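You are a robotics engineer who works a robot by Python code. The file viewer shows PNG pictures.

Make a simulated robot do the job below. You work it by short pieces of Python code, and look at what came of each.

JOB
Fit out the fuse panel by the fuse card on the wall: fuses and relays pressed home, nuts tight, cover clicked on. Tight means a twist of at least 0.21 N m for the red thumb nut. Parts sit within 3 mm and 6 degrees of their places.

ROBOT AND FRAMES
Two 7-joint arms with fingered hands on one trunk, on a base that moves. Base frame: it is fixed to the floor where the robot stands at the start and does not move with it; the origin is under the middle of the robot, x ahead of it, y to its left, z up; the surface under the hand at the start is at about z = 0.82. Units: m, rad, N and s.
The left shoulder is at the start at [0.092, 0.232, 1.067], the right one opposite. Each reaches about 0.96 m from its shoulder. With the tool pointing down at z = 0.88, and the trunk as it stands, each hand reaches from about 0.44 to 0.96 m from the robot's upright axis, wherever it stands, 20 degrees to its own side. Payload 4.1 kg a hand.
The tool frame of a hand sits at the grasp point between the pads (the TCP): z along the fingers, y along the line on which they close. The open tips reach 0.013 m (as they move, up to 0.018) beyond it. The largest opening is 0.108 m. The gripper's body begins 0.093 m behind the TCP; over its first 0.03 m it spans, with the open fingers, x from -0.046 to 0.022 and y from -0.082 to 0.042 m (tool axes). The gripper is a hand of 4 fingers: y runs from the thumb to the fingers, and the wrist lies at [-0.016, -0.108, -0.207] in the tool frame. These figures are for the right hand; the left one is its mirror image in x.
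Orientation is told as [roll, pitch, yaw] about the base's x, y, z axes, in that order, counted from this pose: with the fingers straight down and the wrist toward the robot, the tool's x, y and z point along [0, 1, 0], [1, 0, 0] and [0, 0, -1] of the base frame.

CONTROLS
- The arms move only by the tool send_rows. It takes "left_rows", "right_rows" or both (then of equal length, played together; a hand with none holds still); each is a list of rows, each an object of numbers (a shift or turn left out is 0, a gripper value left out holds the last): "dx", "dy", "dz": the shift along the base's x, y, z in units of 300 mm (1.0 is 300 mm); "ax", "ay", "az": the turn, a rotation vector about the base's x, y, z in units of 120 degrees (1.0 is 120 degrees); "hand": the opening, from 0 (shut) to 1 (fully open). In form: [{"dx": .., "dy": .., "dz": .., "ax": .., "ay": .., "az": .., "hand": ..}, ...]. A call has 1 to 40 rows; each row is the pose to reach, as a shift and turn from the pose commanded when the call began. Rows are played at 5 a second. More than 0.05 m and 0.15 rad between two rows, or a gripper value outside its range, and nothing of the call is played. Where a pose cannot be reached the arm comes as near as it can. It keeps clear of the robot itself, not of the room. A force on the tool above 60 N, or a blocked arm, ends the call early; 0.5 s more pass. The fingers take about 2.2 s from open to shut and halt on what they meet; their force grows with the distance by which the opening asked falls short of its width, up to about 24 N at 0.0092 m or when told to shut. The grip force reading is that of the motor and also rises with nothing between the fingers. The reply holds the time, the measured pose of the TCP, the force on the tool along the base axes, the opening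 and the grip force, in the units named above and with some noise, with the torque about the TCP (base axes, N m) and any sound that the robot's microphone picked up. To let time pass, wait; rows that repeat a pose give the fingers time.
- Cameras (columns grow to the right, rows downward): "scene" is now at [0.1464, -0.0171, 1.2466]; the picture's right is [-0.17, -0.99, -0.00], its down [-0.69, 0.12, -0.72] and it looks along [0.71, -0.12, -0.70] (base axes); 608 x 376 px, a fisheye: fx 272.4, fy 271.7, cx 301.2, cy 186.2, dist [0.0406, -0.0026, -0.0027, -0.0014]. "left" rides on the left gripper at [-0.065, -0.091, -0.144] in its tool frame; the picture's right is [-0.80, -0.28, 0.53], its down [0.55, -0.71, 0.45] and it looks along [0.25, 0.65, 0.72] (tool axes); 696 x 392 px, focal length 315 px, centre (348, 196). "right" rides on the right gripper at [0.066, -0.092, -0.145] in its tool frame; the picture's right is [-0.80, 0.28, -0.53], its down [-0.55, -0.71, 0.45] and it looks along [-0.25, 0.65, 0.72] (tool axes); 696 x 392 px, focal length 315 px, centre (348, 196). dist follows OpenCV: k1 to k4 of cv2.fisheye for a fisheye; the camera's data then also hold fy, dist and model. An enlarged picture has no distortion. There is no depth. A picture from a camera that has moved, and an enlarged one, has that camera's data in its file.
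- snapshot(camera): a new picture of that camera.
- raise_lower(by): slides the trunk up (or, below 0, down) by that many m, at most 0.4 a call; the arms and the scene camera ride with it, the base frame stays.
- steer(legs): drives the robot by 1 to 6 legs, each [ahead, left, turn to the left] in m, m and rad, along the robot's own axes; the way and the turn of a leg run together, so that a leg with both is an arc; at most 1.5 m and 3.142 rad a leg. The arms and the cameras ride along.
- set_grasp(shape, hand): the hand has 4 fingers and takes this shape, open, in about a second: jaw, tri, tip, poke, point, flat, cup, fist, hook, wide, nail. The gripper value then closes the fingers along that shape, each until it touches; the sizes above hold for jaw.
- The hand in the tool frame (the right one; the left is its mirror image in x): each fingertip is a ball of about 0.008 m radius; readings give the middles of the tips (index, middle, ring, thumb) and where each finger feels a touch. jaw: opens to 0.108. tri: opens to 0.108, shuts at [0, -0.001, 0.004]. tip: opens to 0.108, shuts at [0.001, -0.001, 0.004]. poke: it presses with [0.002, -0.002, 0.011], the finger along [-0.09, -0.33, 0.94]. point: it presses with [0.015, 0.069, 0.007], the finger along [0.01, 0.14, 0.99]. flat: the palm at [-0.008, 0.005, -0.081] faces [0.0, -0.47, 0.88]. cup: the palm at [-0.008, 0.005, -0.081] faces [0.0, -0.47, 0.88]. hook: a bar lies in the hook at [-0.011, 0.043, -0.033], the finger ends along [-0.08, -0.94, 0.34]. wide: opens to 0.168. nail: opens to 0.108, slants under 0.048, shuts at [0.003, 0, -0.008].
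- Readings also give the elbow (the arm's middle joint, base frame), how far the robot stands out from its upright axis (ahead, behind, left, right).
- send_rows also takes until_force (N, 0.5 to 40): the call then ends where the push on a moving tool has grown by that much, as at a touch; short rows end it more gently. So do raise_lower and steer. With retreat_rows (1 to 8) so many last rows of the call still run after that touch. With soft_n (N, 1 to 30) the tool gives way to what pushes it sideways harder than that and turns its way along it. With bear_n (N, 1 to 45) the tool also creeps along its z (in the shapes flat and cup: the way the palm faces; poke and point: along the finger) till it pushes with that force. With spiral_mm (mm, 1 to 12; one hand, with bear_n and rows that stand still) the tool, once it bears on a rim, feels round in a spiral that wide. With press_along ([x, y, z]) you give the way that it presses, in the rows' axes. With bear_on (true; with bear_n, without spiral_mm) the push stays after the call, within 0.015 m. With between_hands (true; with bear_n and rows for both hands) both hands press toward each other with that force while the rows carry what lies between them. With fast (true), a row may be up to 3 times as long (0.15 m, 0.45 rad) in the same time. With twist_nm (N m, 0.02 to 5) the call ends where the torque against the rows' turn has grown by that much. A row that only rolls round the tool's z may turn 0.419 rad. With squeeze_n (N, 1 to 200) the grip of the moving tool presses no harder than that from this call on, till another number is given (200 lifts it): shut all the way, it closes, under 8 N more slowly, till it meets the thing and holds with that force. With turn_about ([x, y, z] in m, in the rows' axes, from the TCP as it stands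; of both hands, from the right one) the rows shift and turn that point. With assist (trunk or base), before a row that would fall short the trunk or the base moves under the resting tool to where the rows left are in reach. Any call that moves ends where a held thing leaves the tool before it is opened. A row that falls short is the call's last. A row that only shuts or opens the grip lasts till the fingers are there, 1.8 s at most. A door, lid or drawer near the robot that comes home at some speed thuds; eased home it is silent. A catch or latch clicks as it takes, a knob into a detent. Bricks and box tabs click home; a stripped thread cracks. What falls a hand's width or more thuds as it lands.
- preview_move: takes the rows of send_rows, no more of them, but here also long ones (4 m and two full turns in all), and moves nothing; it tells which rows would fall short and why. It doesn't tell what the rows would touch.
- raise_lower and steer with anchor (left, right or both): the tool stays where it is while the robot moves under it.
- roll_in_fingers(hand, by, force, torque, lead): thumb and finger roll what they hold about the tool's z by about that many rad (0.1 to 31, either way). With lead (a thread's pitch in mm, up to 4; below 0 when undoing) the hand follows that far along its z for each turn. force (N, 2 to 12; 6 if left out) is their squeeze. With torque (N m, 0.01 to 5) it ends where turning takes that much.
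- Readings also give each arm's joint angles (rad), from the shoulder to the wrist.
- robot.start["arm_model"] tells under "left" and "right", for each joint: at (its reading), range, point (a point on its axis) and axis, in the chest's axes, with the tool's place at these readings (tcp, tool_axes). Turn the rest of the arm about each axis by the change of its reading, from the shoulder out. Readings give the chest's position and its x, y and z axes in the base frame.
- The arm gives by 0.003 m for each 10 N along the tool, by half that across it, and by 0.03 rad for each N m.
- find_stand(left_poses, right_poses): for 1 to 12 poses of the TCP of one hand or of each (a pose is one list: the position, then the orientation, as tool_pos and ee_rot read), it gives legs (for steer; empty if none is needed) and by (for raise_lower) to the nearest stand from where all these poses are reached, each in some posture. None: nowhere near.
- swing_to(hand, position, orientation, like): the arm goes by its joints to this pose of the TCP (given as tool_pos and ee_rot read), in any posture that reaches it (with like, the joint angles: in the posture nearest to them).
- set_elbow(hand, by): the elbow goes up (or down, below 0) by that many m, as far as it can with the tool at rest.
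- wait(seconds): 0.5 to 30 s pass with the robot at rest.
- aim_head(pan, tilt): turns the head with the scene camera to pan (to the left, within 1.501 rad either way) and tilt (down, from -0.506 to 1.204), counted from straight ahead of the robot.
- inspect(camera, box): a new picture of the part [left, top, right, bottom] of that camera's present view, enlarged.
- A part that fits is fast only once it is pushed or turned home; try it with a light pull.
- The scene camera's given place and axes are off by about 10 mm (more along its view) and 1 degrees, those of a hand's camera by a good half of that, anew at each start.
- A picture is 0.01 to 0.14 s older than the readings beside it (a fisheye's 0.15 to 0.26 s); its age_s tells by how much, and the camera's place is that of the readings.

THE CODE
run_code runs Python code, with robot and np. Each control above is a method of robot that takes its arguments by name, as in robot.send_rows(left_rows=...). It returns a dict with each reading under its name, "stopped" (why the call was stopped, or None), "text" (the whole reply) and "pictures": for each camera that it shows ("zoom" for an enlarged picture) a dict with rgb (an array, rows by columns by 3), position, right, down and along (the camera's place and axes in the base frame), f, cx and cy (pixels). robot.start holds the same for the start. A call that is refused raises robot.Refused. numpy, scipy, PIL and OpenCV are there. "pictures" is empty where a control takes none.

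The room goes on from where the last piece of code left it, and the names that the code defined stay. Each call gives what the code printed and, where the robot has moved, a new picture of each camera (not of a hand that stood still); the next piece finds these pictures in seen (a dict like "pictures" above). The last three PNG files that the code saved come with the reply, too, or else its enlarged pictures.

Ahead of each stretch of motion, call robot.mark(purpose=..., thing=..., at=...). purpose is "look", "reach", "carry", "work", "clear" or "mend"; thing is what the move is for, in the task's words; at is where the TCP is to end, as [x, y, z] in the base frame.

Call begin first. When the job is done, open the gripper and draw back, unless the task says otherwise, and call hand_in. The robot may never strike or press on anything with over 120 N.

Request:
begin()

```text
The code runs in /workdir/runs/start0.
t: 0.0
left_tool_pos: [0.6878, 0.0693, 1.1557]
left_ee_rot: [0.002, 0.003, 0.0]
left_ft_force: [-0.1, 0.3, -0.3]
left_moment: [-0.01, 0.0, 0.01]
left_gripper_width: 0.1075
left_grip_force: 0.0
left_shape: jaw
left_fingertips: [[-0.0085, 0.061, 0.0035], [0.0096, 0.0628, 0.0045], [0.0287, 0.0629, -0.0005], [0.0076, -0.0609, 0.0024]]
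left_joint angles: [1.705, 0.717, -0.843, 1.625, 1.204, -1.836, 1.14]
left_elbow: [0.445, 0.3398, 1.1726]
right_tool_pos: [0.492, -0.3679, 1.085]
right_ee_rot: [0.0, 0.001, 0.001]
right_ft_force: [-0.1, 1.2, 0.7]
right_moment: [-0.01, 0.0, -0.02]
right_gripper_width: 0.1075
right_grip_force: 0.1
right_shape: jaw
right_fingertips: [[0.0092, 0.0609, 0.0043], [-0.0106, 0.0609, 0.0042], [-0.0281, 0.0622, 0.0004], [-0.0077, -0.0609, 0.002]]
right_joint angles: [0.967, 1.635, -0.251, 1.927, -1.546, 1.6, -2.534]
right_elbow: [0.1867, -0.5988, 1.1332]
trunk travel left (down, up): [-0.55, 0.39]
robot x, y, heading: [-0.0004, -0.0009, -0.001]
stands out: [0.77, 0.289, 0.415, 0.671]
chest position: [0.004, -0.0018, 1.0428]
chest axes: [[1.0, 0.0, -0.0039], [0.0, 1.0, 0.0014], [0.0039, -0.0014, 1.0]]
head pan, tilt: [-0.166, 0.77]
at 0 s; pictures: scene, right, left
```

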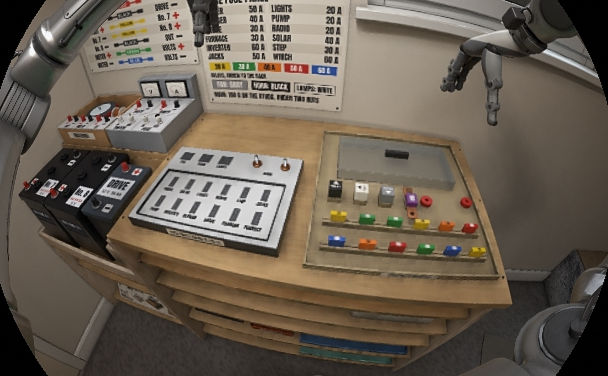

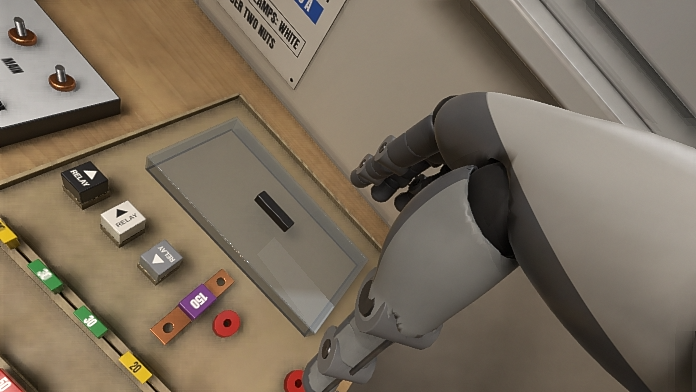

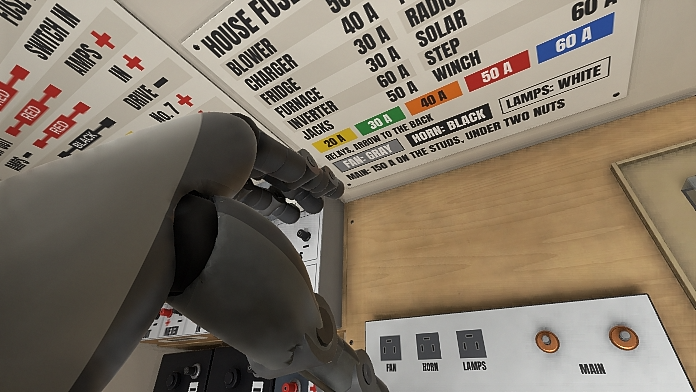

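```python
import numpy as np, cv2, json
from PIL import Image
st=robot.start
print(st.keys())
print(st['arm_model'])
for k,v in st['pictures'].items():
    print(k,{a:(b if a!='rgb' else b.shape) for a,b in v.items()})
r=robot.inspect(camera='scene',box=[190,0,370,120])
Image.fromarray(r['pictures']['zoom']['rgb']).save('a.png')
print({a:(b if a!='rgb' else b.shape) for a,b in r['pictures']['zoom'].items()})
r=robot.inspect(camera='scene',box=[120,135,320,265])
Image.fromarray(r['pictures']['zoom']['rgb']).save('b.png')
r=robot.inspect(camera='scene',box=[300,120,510,290])
Image.fromarray(r['pictures']['zoom']['rgb']).save('c.png')
```

```text
dict_keys(['stopped', 'text', 't', 'left_tool_pos', 'left_ee_rot', 'left_ft_force', 'left_moment', 'left_gripper_width', 'left_grip_force', 'left_shape', 'left_fingertips', 'left_joint angles', 'left_elbow', 'right_tool_pos', 'right_ee_rot', 'right_ft_force', 'right_moment', 'right_gripper_width', 'right_grip_force', 'right_shape', 'right_fingertips', 'right_joint angles', 'right_elbow', 'trunk travel left (down, up)', 'robot x, y, heading', 'stands out', 'chest position', 'chest axes', 'head pan, tilt', 'pictures', 'arm_model'])
{'left': {'at': [1.70466, 0.71768, -0.84334, 1.62525, 1.20515, -1.83661, 1.14057], 'range': [[-1.15192, 2.96706], [-0.40143, 2.56563], [-2.56563, 2.56563], [0.03491, 2.51327], [-2.86234, 2.86234], [-2.00713, 2.00713], [-3.00197, 3.00197]], 'point': [[0.0659, 0.1672, 0.0003], [0.0874, 0.2335, 0.0239], [0.1913, 0.2739, 0.0514], [0.4405, 0.3412, 0.1303], [0.4863, 0.2582, 0.1867], [0.5693, 0.0888, 0.3247], [0.6027, 0.0887, 0.281]], 'axis': [[0.0011, -0.9558, -0.2941], [-0.1371, -0.2915, 0.9467], [-0.9049, -0.3519, -0.2394], [0.3703, -0.3737, -0.8504], [-0.1601, 0.8761, -0.4548], [-0.7221, -0.4181, -0.5512], [-0.6073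, 0.0015, 0.7945]], 'slides': [False, False, False, False, False, False, False], 'tcp': [0.6789, 0.0722, 0.1185], 'tool_axes': [[0.0, 1.0, -0.0018], [1.0, 0.0, 0.0069], [0.0069, -0.0018, -1.0]]}, 'right': {'at': [0.96761, 1.63607, -0.25185, 1.92597, -1.54636, 1.60064, -2.53369], 'range': [[-1.15192, 2.96706], [-0.40143, 2.56563], [-2.56563, 2.56563], [0.03491, 2.51327], [-2.86234, 2.86234], [-2.00713, 2.00713], [-3.00197, 3.00197]], 'point': [[0.0659, -0.1642, 0.0008], [0.0838, -0.235, 0.01], [0.1057, -0.3461, 0.0287], [0.1805, -0.5976, 0.092], [0.2612, -0.563, 0.1586], [0.3739, -0.3811, 0.2527], [0.4073, -0.3812, 0.209]], 'axis': [[-0.0012, -0.9549, 0.2969], [-0.5642, -0.2445, -0.7886], [0.1909, -0.9679, 0.1635], [-0.6373, 0.0045, 0.7706], [0.6336, 0.5723, 0.5207], [-0.4541, 0.8199, -0.3486], [0.6072, -0.0016, -0.7946]], 'slides': [False, False, False, False, False, False, False], 'tcp': [0.4835, -0.3653, 0.0465], 'tool_axes': [[-0.0003, 1.0, -0.0022], [1.0, 0.0003, 0.0067], [0.0067, -0.0022, -1.0]]}}
scene {'position': array([ 0.1464, -0.0171,  1.2466]), 'right': array([-1.654e-01, -9.862e-01, -8.000e-04]), 'down': array([-0.6892,  0.1161, -0.7152]), 'along': array([ 0.7054, -0.1177, -0.6989]), 'f': 272.4, 'cx': 301.2, 'cy': 186.2, 'fy': 271.7, 'dist': array([ 0.0406, -0.0026, -0.0027, -0.0014]), 'model': 'fisheye', 'age_s': 0.246, 'rgb': (376, 608, 3)}
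right {'position': array([ 0.4002, -0.3032,  1.229 ]), 'right': array([ 0.2852, -0.797 ,  0.5325]), 'down': array([-0.7059, -0.5504, -0.4458]), 'along': array([ 0.6483, -0.2488, -0.7196]), 'f': 314.6, 'cx': 348.0, 'cy': 196.0, 'age_s': 0.024, 'rgb': (392, 696, 3)}
left {'position': array([0.5962, 0.0034, 1.3012]), 'right': array([-0.2835, -0.7973, -0.5328]), 'down': array([-0.7064,  0.5494, -0.4463]), 'along': array([ 0.6486,  0.2498, -0.719 ]), 'f': 314.6, 'cx': 348.0, 'cy': 196.0, 'age_s': 0.027, 'rgb': (392, 696, 3)}
{'position': array([ 0.1464, -0.0171,  1.2466]), 'right': array([-1.654e-01, -9.862e-01, -8.000e-04]), 'down': array([-0.6892,  0.1161, -0.7152]), 'along': array([ 0.7054, -0.1177, -0.6989]), 'f': 753.4, 'cx': 381.0, 'cy': 717.5, 'age_s': 0.246, 'rgb': (608, 608, 3)}
at 0 s; pictures: a.png, b.png, c.png
```

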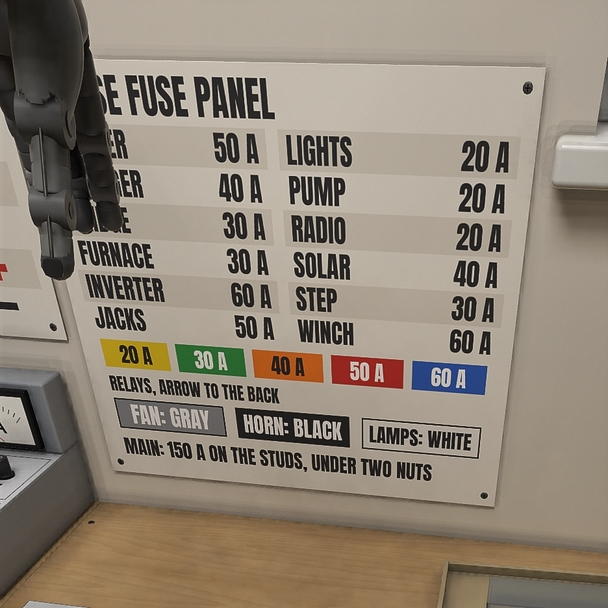

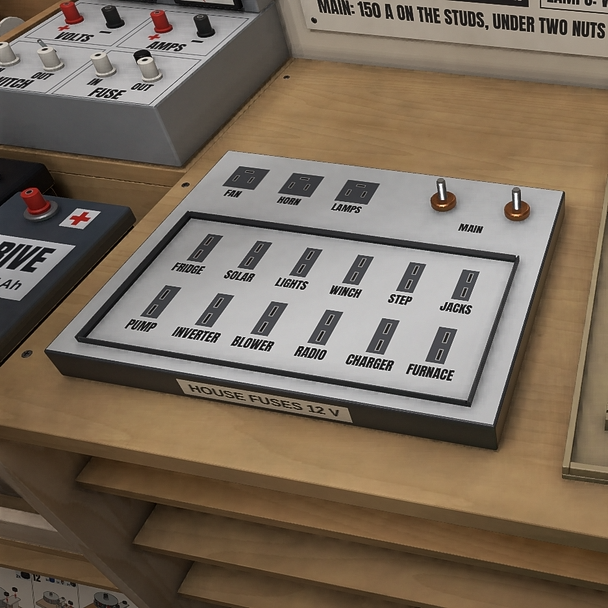

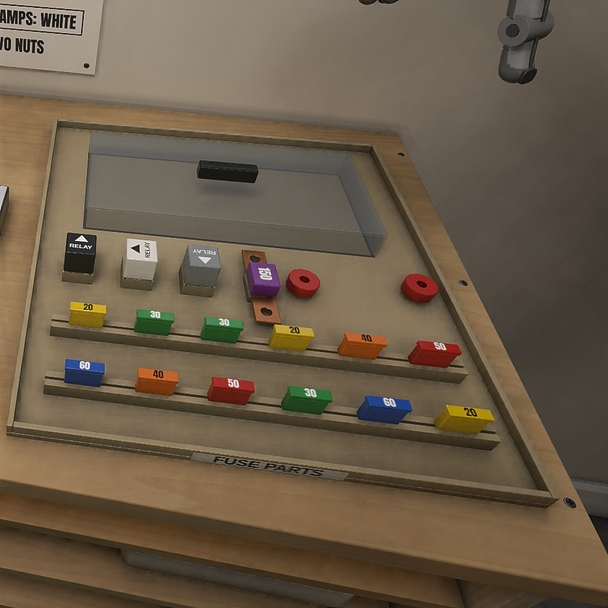

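```python
def Z(cam,box,name=None):
    r=robot.inspect(camera=cam,box=[int(b) for b in box])
    p=r['pictures']['zoom']
    if name: Image.fromarray(p['rgb']).save(name)
    return p
zl1=Z('left',[180,0,660,220],'a.png')
zl2=Z('left',[350,280,696,392],'b.png')
zr1=Z('right',[0,100,380,392],'c.png')
print(zl1['rgb'].shape,zl2['rgb'].shape,zr1['rgb'].shape)
```

```text
(392, 696, 3) (392, 696, 3) (392, 696, 3)
at 0 s; pictures: a.png, b.png, c.png
```

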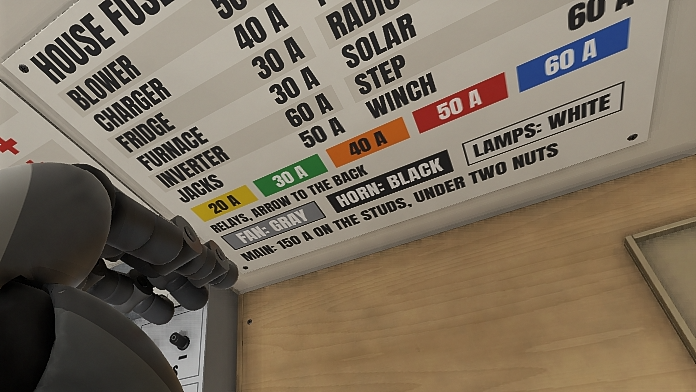

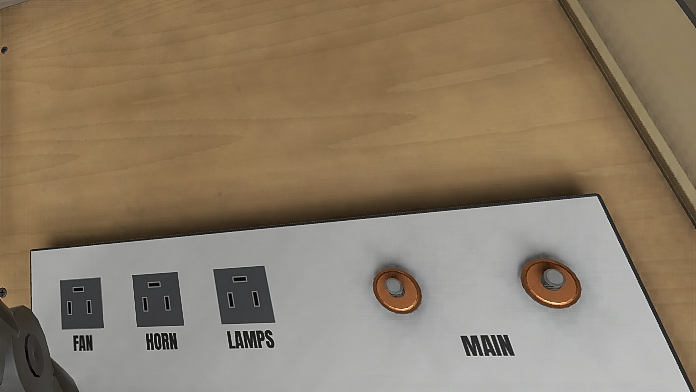

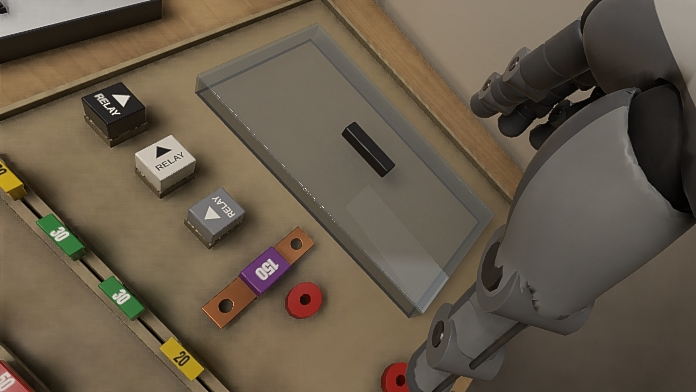

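```python
def ray(p,u,v):
    d=p['along']+p['right']*(u-p['cx'])/p['f']+p['down']*(v-p['cy'])/p['f']
    return np.array(p['position']),d/np.linalg.norm(d)
def onz(p,u,v,z):
    o,d=ray(p,u,v); return o+d*(z-o[2])/d[2]
def proj(p,X):
    q=np.array(X)-p['position']; z=q@p['along']
    return np.array([p['cx']+p['f']*(q@p['right'])/z,p['cy']+p['f']*(q@p['down'])/z])
def tri(obs):
    A=np.zeros((3,3));b=np.zeros(3)
    for p,u,v in obs:
        o,d=ray(p,u,v);M=np.eye(3)-np.outer(d,d);A+=M;b+=M@o
    X=np.linalg.solve(A,b)
    return X,[np.round(proj(p,X)-[u,v],1) for p,u,v in obs]
np.set_printoptions(precision=4,suppress=True,linewidth=150)
s1=Z('scene',[125,140,225,240],'a.png')
s2=Z('scene',[210,145,310,260],'b.png')
s3=Z('scene',[318,170,418,270],'c.png')
for s in (s1,s2,s3): print(s['f'],s['cx'],s['cy'],s['rgb'].shape)
```

```text
1312.4 983.7 282.2 (608, 608, 3)
1365.1 523.1 215.6 (608, 608, 3)
1499.3 -92.9 99.1 (608, 608, 3)
at 0 s; pictures: a.png, b.png, c.png
```

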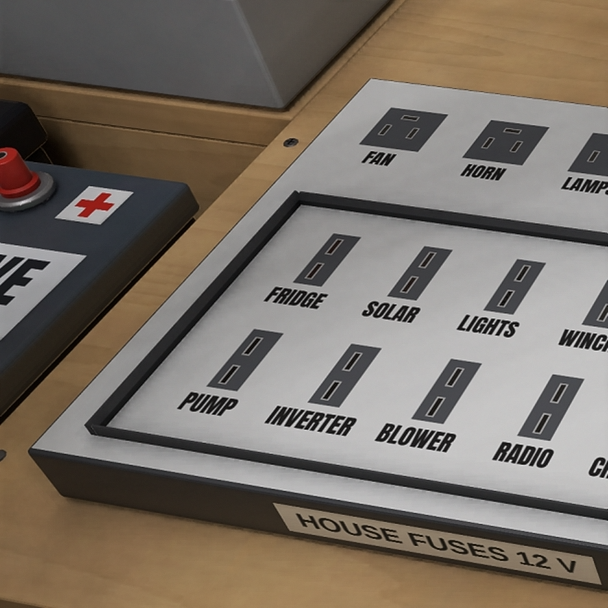

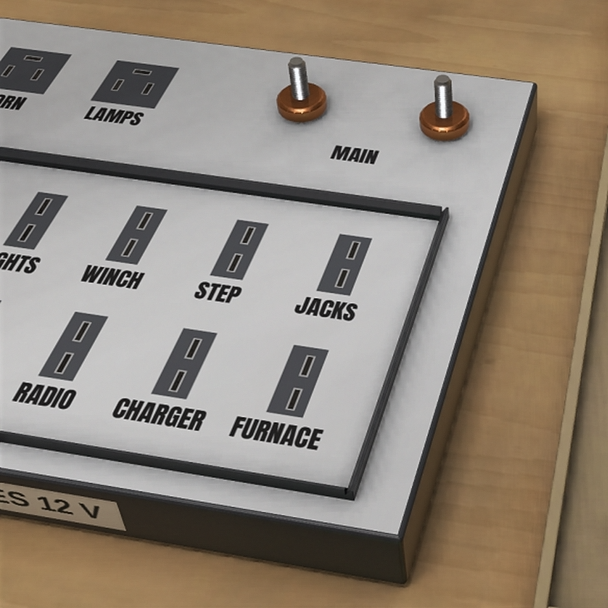

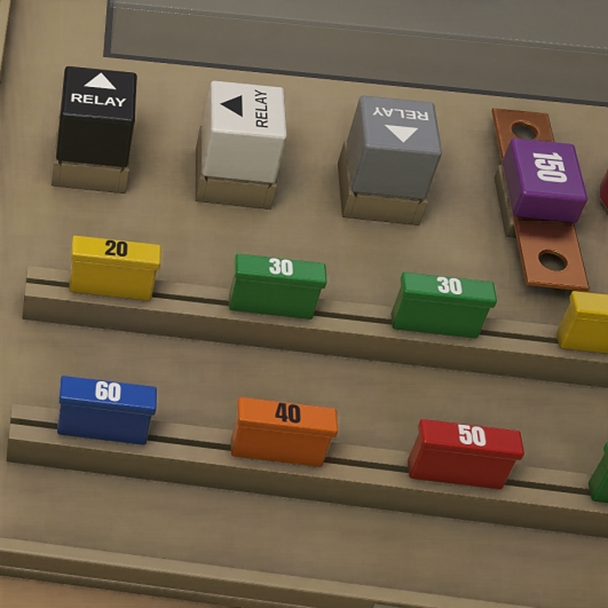

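```python
s4=Z('scene',[395,175,495,275],'a.png')
s5=Z('scene',[330,120,470,210],'b.png')
r2=Z('right',[0,0,200,150],'c.png')
for s in (s4,s5,r2): print(s['f'],s['cx'],s['cy'],s['rgb'].shape)
```

```text
1176.3 -420.1 96.3 (608, 608, 3)
999.1 -106.4 394.7 (608, 608, 3)
822.1 909.4 512.2 (392, 696, 3)
at 0 s; pictures: a.png, b.png, c.png
```

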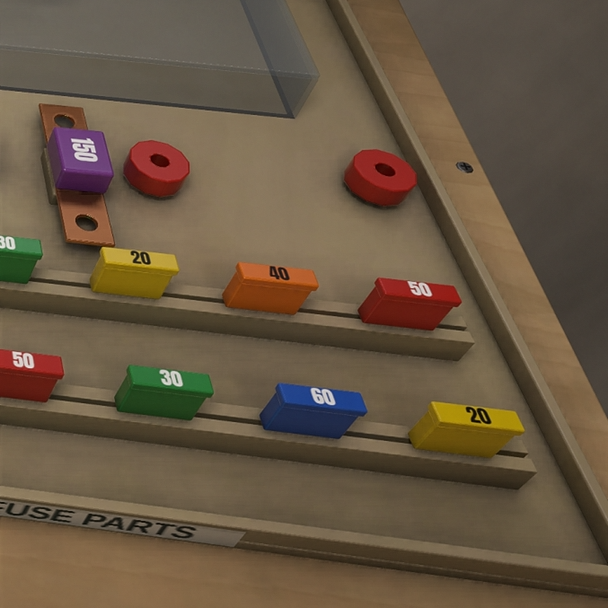

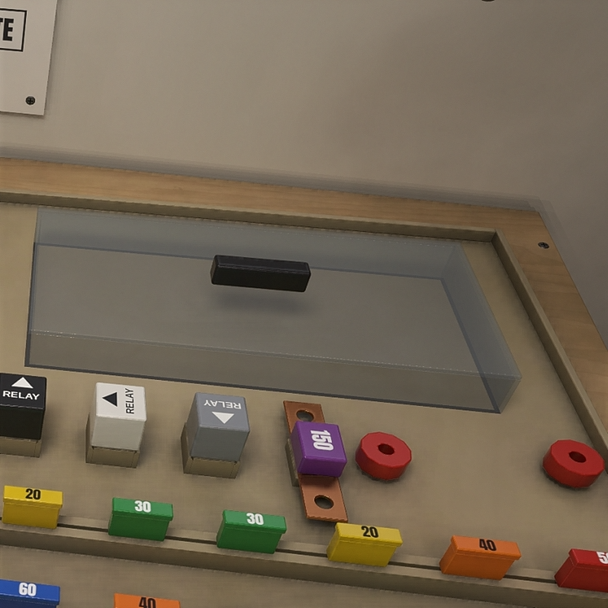

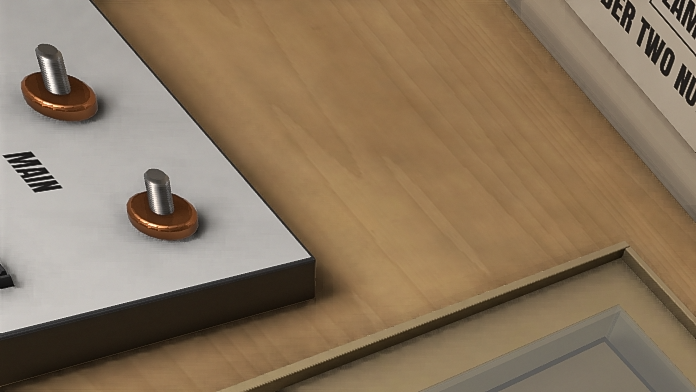

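```python
print('corner',tri([(s2,532,83),(r2,311,258),(zl2,597,195)]))
print('corner sr',tri([(s2,532,83),(r2,311,258)]))
print('corner lr',tri([(r2,311,258),(zl2,597,195)]))
print('stud1',tri([(s2,296,61),(r2,48,48),(zl2,394,285)]))
print('stud2',tri([(s2,443,79),(r2,156,173),(zl2,552,276)]))
print('corner BL',tri([(s1,371,79),(zl2,31,250)]))
print('black tip',tri([(s3,101,72),(zr1,130,96)]))
print('white tip',tri([(s3,220,105),(zr1,162,143)]))
print('gray tip',tri([(s3,401,142),(zr1,204,220)]))
print('hole back',tri([(s3,524,130),(zr1,296,244)]))
print('hole fr',tri([(s3,551,260),(zr1,226,305)]))
print('nut1',tri([(s4,159,160),(zr1,303,298)]))
print('nut2',tri([(s4,385,169),(zr1,400,379)]))
print('30a',tri([(s3,281,267),(zr1,60,232)]))
print('30b',tri([(s3,449,286),(zr1,121,296)]))
print('20b',tri([(s4,140,258),(zr1,182,358)]))
print('tray corner',tri([(s5,497,233),(zr1,0,0)]))
for n,(p,u,v) in dict(FL=(s1,29,449),FR=(s2,399,535),BR=(s2,532,83),BL=(s1,371,79)).items(): print(n,onz(p,u,v,0.845))
```

```text
corner (array([ 0.6524, -0.1069,  0.8426]), [array([  2. , -14.9]), array([-9.3, 15.9]), array([-9.8, -2.2])])
corner sr (array([ 0.662 , -0.1039,  0.8335]), [array([ -7.6, -11.6]), array([-0.4, 14.1])])
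corner lr (array([ 0.6509, -0.1085,  0.8556]), [array([-8.4,  1.5]), array([-0.5, -6.7])])
stud1 (array([0.65  , 0.0035, 0.8715]), [array([ -2.2, -15.1]), array([-10.2,  18.8]), array([-4.8, -4.2])])
stud2 (array([ 0.6265, -0.0605,  0.8714]), [array([ -1.8, -15.6]), array([-10.5,  18.8]), array([-7. , -4.5])])
corner BL (array([0.7734, 0.2147, 0.8332]), [array([-6.2, -1.1]), array([ 3.5, -1.6])])
black tip (array([ 0.5588, -0.1592,  0.847 ]), [array([ -9.4, -11. ]), array([0. , 7.1])])
white tip (array([ 0.5391, -0.2009,  0.8419]), [array([-12.1, -12.5]), array([0. , 8.3])])
gray tip (array([ 0.5044, -0.2621,  0.8426]), [array([-8. , -6.2]), array([0.2, 4.7])])
hole back (array([ 0.5328, -0.3356,  0.8077]), [array([-7.8, -5.2]), array([0.4, 4. ])])
hole fr (array([ 0.4642, -0.313 ,  0.8099]), [array([-7.1, -4.2]), array([0.3, 3.7])])
nut1 (array([ 0.4933, -0.3652,  0.8138]), [array([-6.5, -3.5]), array([0.6, 4. ])])
nut2 (array([ 0.4725, -0.4812,  0.8063]), [array([-2.6, -0.7]), array([0.4, 1.3])])
30a (array([ 0.4541, -0.1959,  0.8441]), [array([-10.8,  -9.1]), array([-0. ,  7.2])])
30b (array([ 0.4368, -0.2512,  0.8419]), [array([-8.9, -6.1]), array([0.1, 5.3])])
20b (array([ 0.4199, -0.3074,  0.8392]), [array([-5.2, -2.8]), array([0.3, 3.6])])
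tray corner (array([ 0.4163, -0.2392,  1.0856]), [array([ -73.7, -131.8]), array([-63.4, 203.6])])
FL [0.522  0.2956 0.845 ]
FR [ 0.4057 -0.0175  0.845 ]
BR [ 0.6385 -0.1035  0.845 ]
BL [0.754  0.2048 0.845 ]
at 0 s; pictures: none, as the robot has not moved
```

```python
from scipy.spatial.transform import Rotation as Rot
from scipy.optimize import least_squares
R0=np.array([[0,1,0],[1,0,0],[0,0,-1.]]).T
def Rtool(rpy): return Rot.from_euler('xyz',rpy).as_matrix()@R0
PICS={}
def grab(name,cam,box,save=None):
    p=dict(Z(cam,box,save)); p['cam']=cam; PICS[name]=p; return p
for n,p,c in [('s1',s1,'scene'),('s2',s2,'scene'),('s3',s3,'scene'),('s4',s4,'scene'),('s5',s5,'scene'),('r2',r2,'right'),('zr1',zr1,'right'),('zl1',zl1,'left'),('zl2',zl2,'left')]:
    p=dict(p);p['cam']=c;PICS[n]=p
grab('s6','scene',[430,30,530,130],'a.png')
grab('s7','scene',[170,0,240,70],'b.png')
grab('r3','right',[270,110,450,392],'c.png')
grab('scard','scene',[205,30,350,120])
grab('rcard','right',[190,0,360,95])
grab('lcardR','left',[440,20,650,140])
grab('lcardL','left',[290,90,480,200])
grab('lpanL','left',[355,305,505,390])
grab('lpanR','left',[515,290,685,386])
grab('r4','right',[0,150,200,262]);grab('r5','right',[100,235,300,348]);grab('r6','right',[0,270,200,392])
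th=np.radians(-20.3)
def pose(x,y,z,yaw): return [x,y,z,0,0,yaw]
tray=[onz(s3,108,391,0.85),onz(s4,478,416,0.85),onz(s3,116,248,0.85),onz(s4,419,289,0.85)]
pan=[onz(s1,243,360,0.845),onz(s2,297,380,0.845),onz(s1,327,260,0.845),onz(s1,405,130,0.845)]
print(tray,pan)
P=[pose(t[0],t[1],0.85,th) for t in tray]+[pose(t[0],t[1],0.86,th+np.pi/2) for t in pan]
r=robot.find_stand(right_poses=P); print(r)
```

```text
[array([ 0.4062, -0.1246,  0.85  ]), array([ 0.3202, -0.3894,  0.85  ]), array([ 0.4626, -0.1426,  0.85  ]), array([ 0.3768, -0.4067,  0.85  ])] [array([0.5572, 0.2245, 0.845 ]), array([0.4789, 0.0134, 0.845 ]), array([0.6144, 0.2016, 0.845 ]), array([0.7063, 0.181 , 0.845 ])]
{'stopped': None, 'text': 'legs: [[0.075, 0.075, 0.0]]\nby: 0.2', 'legs': [[0.075, 0.075, 0.0]], 'by': 0.2, 'pictures': {}}
at 0 s; pictures: scene, a.png, b.png, c.png
```

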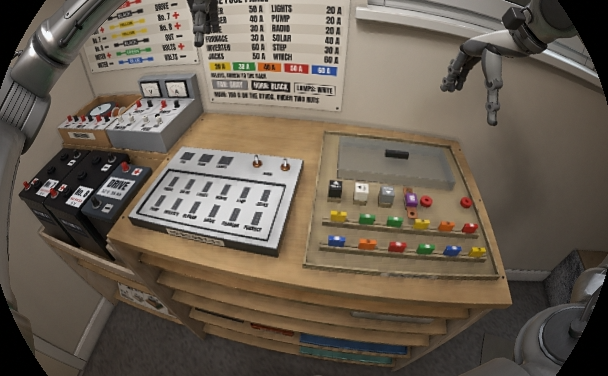

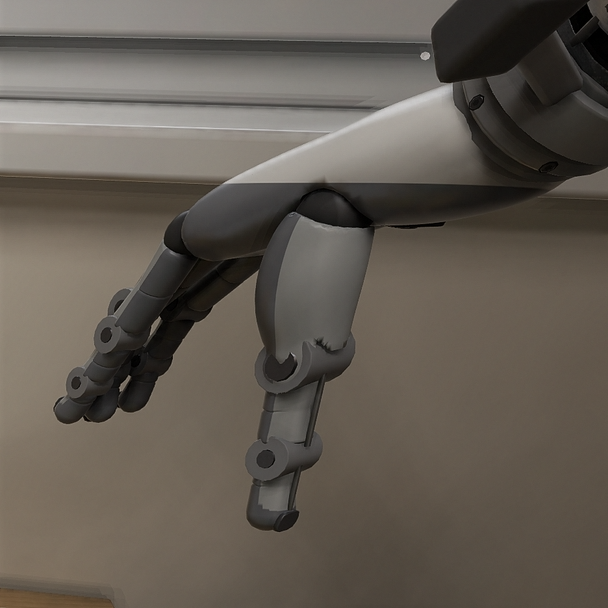

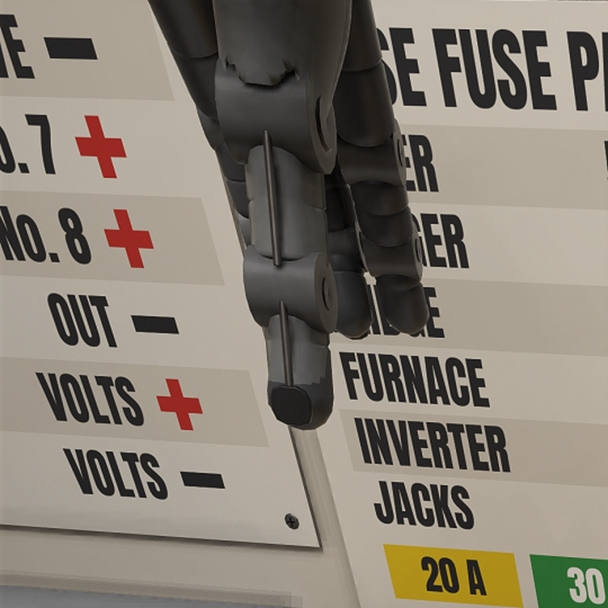

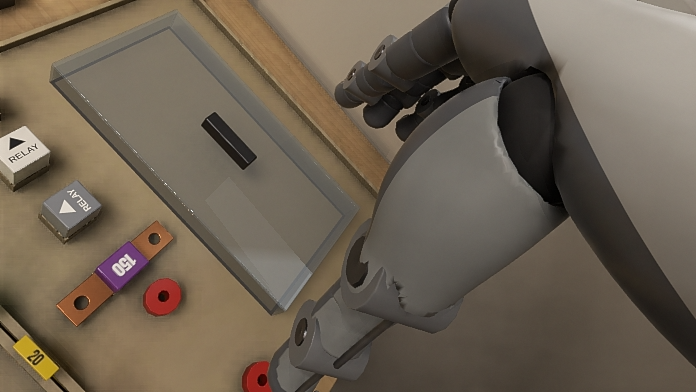

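```python
AM=st['arm_model']
def fk(q,side='right',full=False):
    m=AM[side];R=np.eye(3);t=np.zeros(3);pts=[];axs=[]
    for i in range(7):
        a=np.array(m['axis'][i]);a=a/np.linalg.norm(a);p=np.array(m['point'][i])
        pts.append(R@p+t);axs.append(R@a)
        Ri=Rot.from_rotvec(a*(q[i]-m['at'][i])).as_matrix()
        t=R@(p-Ri@p)+t;R=R@Ri
    P=R@np.array(m['tcp'])+t;Rt=R@np.array(m['tool_axes']).T
    return (P,Rt,np.array(pts),np.array(axs)) if full else (P,Rt)
def ik(P,R,q0,side='right',w=0.003):
    lo,hi=np.array(AM[side]['range']).T
    def f(q):
        p,r=fk(q,side)
        return np.r_[(p-P),0.2*Rot.from_matrix(r@R.T).as_rotvec(),w*((q-(lo+hi)/2)/((hi-lo)/2))**3]
    s=least_squares(f,np.clip(q0,lo+1e-3,hi-1e-3),bounds=(lo,hi),max_nfev=60)
    return s.x,np.linalg.norm(s.fun[:6]),np.minimum(s.x-lo,hi-s.x)
chest=np.array(st['chest position'])
q=np.array(st['right_joint angles'])
for dz in (0,0.1,0.2):
  print('dz',dz)
  qq=q
  for p in P:
    x,e,m=ik(np.array(p[:3])-chest-[0,0,dz],Rtool(p[3:]),qq);qq=x
    print(np.round(p,2),np.round(x,2),round(e,4),round(m.min(),2),m.argmin(),'elbow',np.round(fk(x,full=True)[2][3]+chest+[0,0,dz],2))
for p in P:
    print(robot.find_stand(right_poses=[p])['text'].replace('\n',' '))
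```

```text
dz 0
[ 0.41 -0.12  0.85  0.    0.   -0.35] [ 2.05  0.8  -1.84  2.45 -1.9   1.41 -0.7 ] 0.0001 0.07 3 elbow [ 0.4  -0.33  1.27]
[ 0.32 -0.39  0.85  0.    0.   -0.35] [ 2.58  2.57 -2.39  2.51 -2.    1.51 -2.32] 0.0239 0.0 1 elbow [-0.02 -0.58  0.98]
[ 0.46 -0.14  0.85  0.    0.   -0.35] [ 1.94  0.95 -1.8   2.32 -1.96  1.4  -0.96] 0.0001 0.19 3 elbow [ 0.39 -0.39  1.24]
[ 0.38 -0.41  0.85  0.    0.   -0.35] [ 0.43  2.15 -0.6   2.48 -2.03  0.86 -1.68] 0.0001 0.03 3 elbow [ 0.06 -0.57  1.24]
[0.56 0.22 0.86 0.   0.   1.22] [ 1.63  0.34 -1.36  1.33 -1.57  0.86 -3.  ] 0.0047 0.0 6 elbow [ 0.47 -0.21  1.09]
[0.48 0.01 0.86 0.   0.   1.22] [ 1.54  0.91 -1.39  1.98 -1.6   0.8  -2.93] 0.0001 0.07 6 elbow [ 0.42 -0.42  1.12]
[0.61 0.2  0.86 0.   0.   1.22] [ 1.65  0.38 -1.42  1.28 -1.57  0.8  -3.  ] 0.0258 0.0 6 elbow [ 0.47 -0.22  1.1 ]
[0.71 0.18 0.86 0.   0.   1.22] [ 1.68  0.39 -1.51  1.14 -1.57  0.68 -3.  ] 0.0602 0.0 6 elbow [ 0.47 -0.22  1.11]
dz 0.1
[ 0.41 -0.12  0.85  0.    0.   -0.35] [ 1.88  0.59 -2.    2.4  -2.16  1.42 -0.48] 0.0001 0.11 3 elbow [ 0.45 -0.28  1.29]
[ 0.32 -0.39  0.85  0.    0.   -0.35] [ 2.12  2.22 -2.57  2.51 -2.38  0.95 -1.88] 0.0228 0.0 2 elbow [ 0.  -0.6  1.2]
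[ 0.46 -0.14  0.85  0.    0.   -0.35] [ 1.76  0.79 -1.9   2.29 -2.2   1.41 -0.78] 0.0001 0.22 3 elbow [ 0.44 -0.36  1.27]
[ 0.38 -0.41  0.85  0.    0.   -0.35] [-0.32  1.67  0.05  2.44 -2.35  1.13 -1.76] 0.0001 0.08 3 elbow [ 0.07 -0.62  1.18]
[0.56 0.22 0.86 0.   0.   1.22] [ 1.58  0.29 -1.56  1.28 -1.57  0.65 -3.  ] 0.0036 0.0 6 elbow [ 0.47 -0.2   1.16]
[0.48 0.01 0.86 0.   0.   1.22] [ 2.01  0.63 -2.18  1.95 -2.05  0.12 -2.21] 0.0001 0.39 2 elbow [ 0.43 -0.28  1.34]
[0.61 0.2  0.86 0.   0.   1.22] [ 2.17 -0.05 -2.43  1.17 -2.5  -0.35 -1.18] 0.0001 0.13 2 elbow [ 0.39 -0.03  1.3 ]
[0.71 0.18 0.86 0.   0.   1.22] [ 1.97 -0.07 -2.5   0.78 -2.73 -0.58 -1.03] 0.0001 0.06 2 elbow [ 0.42 -0.05  1.24]
dz 0.2
[ 0.41 -0.12  0.85  0.    0.   -0.35] [ 1.66  0.46 -2.1   2.27 -2.37  1.46 -0.4 ] 0.0001 0.25 3 elbow [ 0.47 -0.26  1.29]
[ 0.32 -0.39  0.85  0.    0.   -0.35] [-0.51  1.19  0.04  2.47 -2.69  1.22 -2.01] 0.0001 0.04 3 elbow [-0.03 -0.59  1.12]
[ 0.46 -0.14  0.85  0.    0.   -0.35] [ 1.55  0.67 -1.97  2.17 -2.41  1.42 -0.71] 0.0001 0.34 3 elbow [ 0.46 -0.35  1.28]
[ 0.38 -0.41  0.85  0.    0.   -0.35] [-0.24  1.38 -0.21  2.34 -2.63  1.15 -1.86] 0.0001 0.17 3 elbow [ 0.05 -0.61  1.16]
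[0.56 0.22 0.86 0.   0.   1.22] [ 1.51  0.19 -1.74  1.18 -1.57  0.46 -3.  ] 0.0059 0.0 6 elbow [ 0.47 -0.17  1.22]
[0.48 0.01 0.86 0.   0.   1.22] [ 1.63  0.64 -1.98  1.85 -2.18  0.31 -2.36] 0.0 0.59 2 elbow [ 0.46 -0.33  1.3 ]
[0.61 0.2  0.86 0.   0.   1.22] [ 1.53  0.22 -1.79  1.12 -1.57  0.41 -3.  ] 0.0254 0.0 6 elbow [ 0.47 -0.18  1.22]
[0.71 0.18 0.86 0.   0.   1.22] [ 1.53  0.21 -1.84  0.96 -1.57  0.34 -3.  ] 0.0591 0.0 6 elbow [ 0.47 -0.18  1.22]
legs: [] by: 0.0
legs: [[0.0, 0.075, 0.0]] by: 0.0
legs: [] by: 0.0
legs: [] by: 0.0
legs: [] by: 0.0
legs: [] by: 0.0
legs: [[0.0, 0.075, 0.0]] by: 0.0
legs: [[0.075, 0.075, 0.0]] by: 0.0
at 0 s; pictures: scene
```

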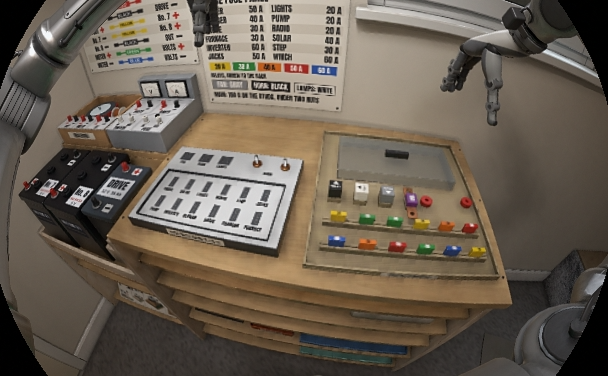

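```python
def rowto(p0,R0_,p,R,hand=None):
    d=(np.array(p)-p0)/0.3; rv=Rot.from_matrix(R@R0_.T).as_rotvec()/np.radians(120)
    r=dict(dx=float(d[0]),dy=float(d[1]),dz=float(d[2]),ax=float(rv[0]),ay=float(rv[1]),az=float(rv[2]))
    if hand is not None: r['hand']=float(hand)
    return r
def Ry(yaw): return Rtool([0,0,yaw])
p0=np.array(st['right_tool_pos']);Rs=Rtool(st['right_ee_rot'])
def prev(seq,stand):
    bx,by,h,dz=stand
    Rz=Rot.from_euler('z',-h).as_matrix()
    rows=[rowto(p0,Rs,Rz@(np.array(p[:3])-[bx,by,dz]),Ry(p[3]-h)) for p in seq]
    return robot.preview_move(right_rows=rows)['text']
def path(t,s,ya,yb):
    return [[t[0],t[1],0.92,ya],[t[0],t[1],0.85,ya],[t[0],t[1],0.92,ya],[s[0],s[1],0.92,yb],[s[0],s[1],0.86,yb]]
for stand in [(0,0,0,0),(0,0.15,0,0.1),(0,0.15,0,0.2),(0.03,0.2,-0.2,0.2)]:
    print(stand)
    print(prev(path(tray[1],pan[0],th,th+np.pi/2)+path(tray[0],pan[2],th,th+np.pi/2),stand))
```

```text
(0, 0, 0, 0)
right hand would fall short: row 1, 2, 3, 4, 5, 6, 7, 8, 9, 10 (row 1: joint 2, 4 at its end (1 is at the shoulder); short by 0.025 m and 0.035 rad; another posture of the arm reaches the last pose; with assist the robot looks for a place from which the rows are in reach)
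right fingertips at the last pose, as now bent (base frame): [[0.626, 0.262, 0.857], [0.644, 0.257, 0.857], [0.661, 0.25, 0.861], [0.598, 0.142, 0.858]]
(0, 0.15, 0, 0.1)
right hand would fall short: row 4, 5, 6, 7, 8, 9, 10 (row 4: joint 7 at its end (1 is at the shoulder); short by 0.023 m and 0.052 rad; another posture of the arm reaches the last pose; with assist the robot looks for a place from which the rows are in reach)
right fingertips at the last pose, as now bent (base frame): [[0.626, 0.112, 0.757], [0.644, 0.107, 0.757], [0.661, 0.1, 0.761], [0.598, -0.008, 0.758]]
(0, 0.15, 0, 0.2)
right hand would fall short: row 4, 5, 6, 8 (row 4: joint 7 at its end (1 is at the shoulder); short by 0.016 m and 0.035 rad; another posture of the arm reaches the last pose; with assist the robot looks for a place from which the rows are in reach)
right fingertips at the last pose, as now bent (base frame): [[0.626, 0.112, 0.657], [0.644, 0.107, 0.657], [0.661, 0.1, 0.661], [0.598, -0.008, 0.658]]
(0.03, 0.2, -0.2, 0.2)
right hand would fall short: row 9, 10 (row 9: joint 7 at its end (1 is at the shoulder); short by 0.057 m and 0.227 rad; another posture of the arm reaches the last pose; with assist the robot looks for a place from which the rows are in reach)
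right fingertips at the last pose, as now bent (base frame): [[0.572, 0.18, 0.657], [0.591, 0.178, 0.657], [0.608, 0.175, 0.661], [0.569, 0.057, 0.658]]
at 0 s; pictures: scene
```

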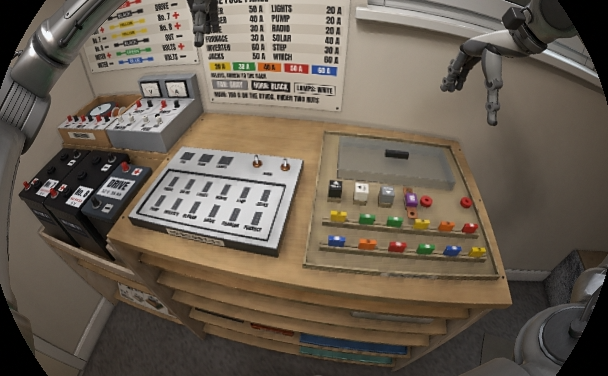

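```python
import time
def rodr(a,t):
    K=np.array([[0,-a[2],a[1]],[a[2],0,-a[0]],[-a[1],a[0],0]]);return np.eye(3)+np.sin(t)*K+(1-np.cos(t))*K@K
AMn={s:dict(ax=[np.array(a)/np.linalg.norm(a) for a in AM[s]['axis']],pt=np.array(AM[s]['point']),at=np.array(AM[s]['at']),tcp=np.array(AM[s]['tcp']),Rt=Rot.from_matrix(np.array(AM[s]['tool_axes']).T).as_matrix(),lo=np.array(AM[s]['range'])[:,0],hi=np.array(AM[s]['range'])[:,1]) for s in AM}
def fk2(q,side):
    m=AMn[side];R=np.eye(3);t=np.zeros(3);pts=np.zeros((7,3));axs=np.zeros((7,3))
    for i in range(7):
        a=m['ax'][i];p=m['pt'][i]
        pts[i]=R@p+t;axs[i]=R@a
        Ri=rodr(a,q[i]-m['at'][i]);t=R@(p-Ri@p)+t;R=R@Ri
    return R@m['tcp']+t,R@m['Rt'],pts,axs
def logR(R):
    return cv2.Rodrigues(R)[0].ravel()
def ik2(P,R,q,side,n=40,k=0.15):
    m=AMn[side];lo,hi=m['lo'],m['hi'];q=np.array(q,float)
    for it in range(n):
        p,r,pts,axs=fk2(q,side)
        e=np.r_[P-p,0.25*logR(R@r.T)]
        J=np.r_[np.cross(axs,p-pts).T,0.25*axs.T]
        Ji=J.T@np.linalg.inv(J@J.T+1e-4*np.eye(6))
        g=np.exp(-(q-lo)/0.25)-np.exp(-(hi-q)/0.25)
        dq=Ji@e+(np.eye(7)-Ji@J)@g*(k if it<n-4 else 0)*3
        s=np.abs(dq).max()
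        if s>0.25:dq*=0.25/s
        q=np.clip(q+dq,lo,hi)
    p,r,pts,axs=fk2(q,side);e=np.r_[P-p,0.25*logR(R@r.T)]
    J=np.r_[np.cross(axs,p-pts).T,0.25*axs.T]
    return q,np.linalg.norm(e),np.minimum(q-lo,hi-q).min(),np.linalg.svd(J)[1][-1],pts
def evalstand(stand,side,q0,yb,verbose=False):
    bx,by,h,dz=stand;Rz=Rot.from_euler('z',-h).as_matrix()
    seq=[(tray[3],th),(tray[1],th),(tray[0],th),((tray[0]+pan[1])/2,(th+yb)/2),(pan[1],yb),(pan[0],yb),(pan[2],yb)]
    q=q0;out=[]
    for p,y in seq:
        Pp=Rz@(np.array([p[0],p[1],0.86])-[bx,by,dz])-chest
        q,e,m,s,pts=ik2(Pp,Ry(y-h),q,side,n=25)
        out.append((e,m,s))
        if verbose: print(np.round(q,2),round(e,4),round(m,2),round(s,3),'elbow',np.round(pts[3]+chest+[0,0,dz],2))
    o=np.array(out);return o[:,0].max(),o[:,1].min(),o[:,2].min()
qr=np.array(st['right_joint angles']);qrf=qr+[0,0,0,0,np.pi,-2*qr[5],np.pi]
ql=np.array(st['left_joint angles']);qlf=ql+[0,0,0,0,-np.pi,-2*ql[5],-np.pi]
t0=time.time()
res=[]
for name,side,q0,yb in [('R+','right',qr,th+np.pi/2),('Rf+','right',qrf,th+np.pi/2),('R-','right',qr,th-np.pi/2),('Rf-','right',qrf,th-np.pi/2)]:
    rr=[]
    for a_ in (-0.1,0.0):
      for l_ in (0,0.15,0.3):
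        for h in (-0.35,0,0.35):
          for dz in (0,0.15,0.3):
            bx=a_*np.cos(th)-l_*np.sin(th);by=a_*np.sin(th)+l_*np.cos(th)
            e,m,s=evalstand((bx,by,h,dz),side,q0,yb)
            if e<0.002: rr.append((round(m,2),round(s,3),a_,l_,h,dz))
    rr.sort(reverse=True);print(name,len(rr),[tuple(float(x) for x in r) for r in rr[:10]],time.time()-t0)
```

```text
R+ 4 [(0.06, 0.013, 0.0, 0.3, -0.35, 0.3), (0.05, 0.046, -0.1, 0.0, 0.35, 0.15), (0.04, 0.052, 0.0, 0.0, 0.0, 0.3), (0.0, 0.021, -0.1, 0.15, -0.35, 0.3)] 4.3838629722595215
Rf+ 15 [(0.48, 0.06, -0.1, 0.3, -0.35, 0.3), (0.37, 0.041, -0.1, 0.3, 0.0, 0.3), (0.34, 0.06, 0.0, 0.15, -0.35, 0.3), (0.33, 0.016, -0.1, 0.0, 0.0, 0.3), (0.31, 0.035, -0.1, 0.15, 0.0, 0.3), (0.29, 0.035, -0.1, 0.15, -0.35, 0.3), (0.28, 0.05, 0.0, 0.3, -0.35, 0.3), (0.26, 0.035, -0.1, 0.0, 0.35, 0.3), (0.22, 0.056, 0.0, 0.0, 0.0, 0.3), (0.21, 0.077, 0.0, 0.0, 0.35, 0.3)] 8.717121839523315
R- 3 [(0.12, 0.032, -0.1, 0.15, 0.0, 0.15), (0.08, 0.041, -0.1, 0.15, 0.0, 0.0), (0.06, 0.013, 0.0, 0.3, -0.35, 0.3)] 13.00062870979309
Rf- 0 [] 17.32974147796631
at 0 s; pictures: none, as the robot has not moved
```

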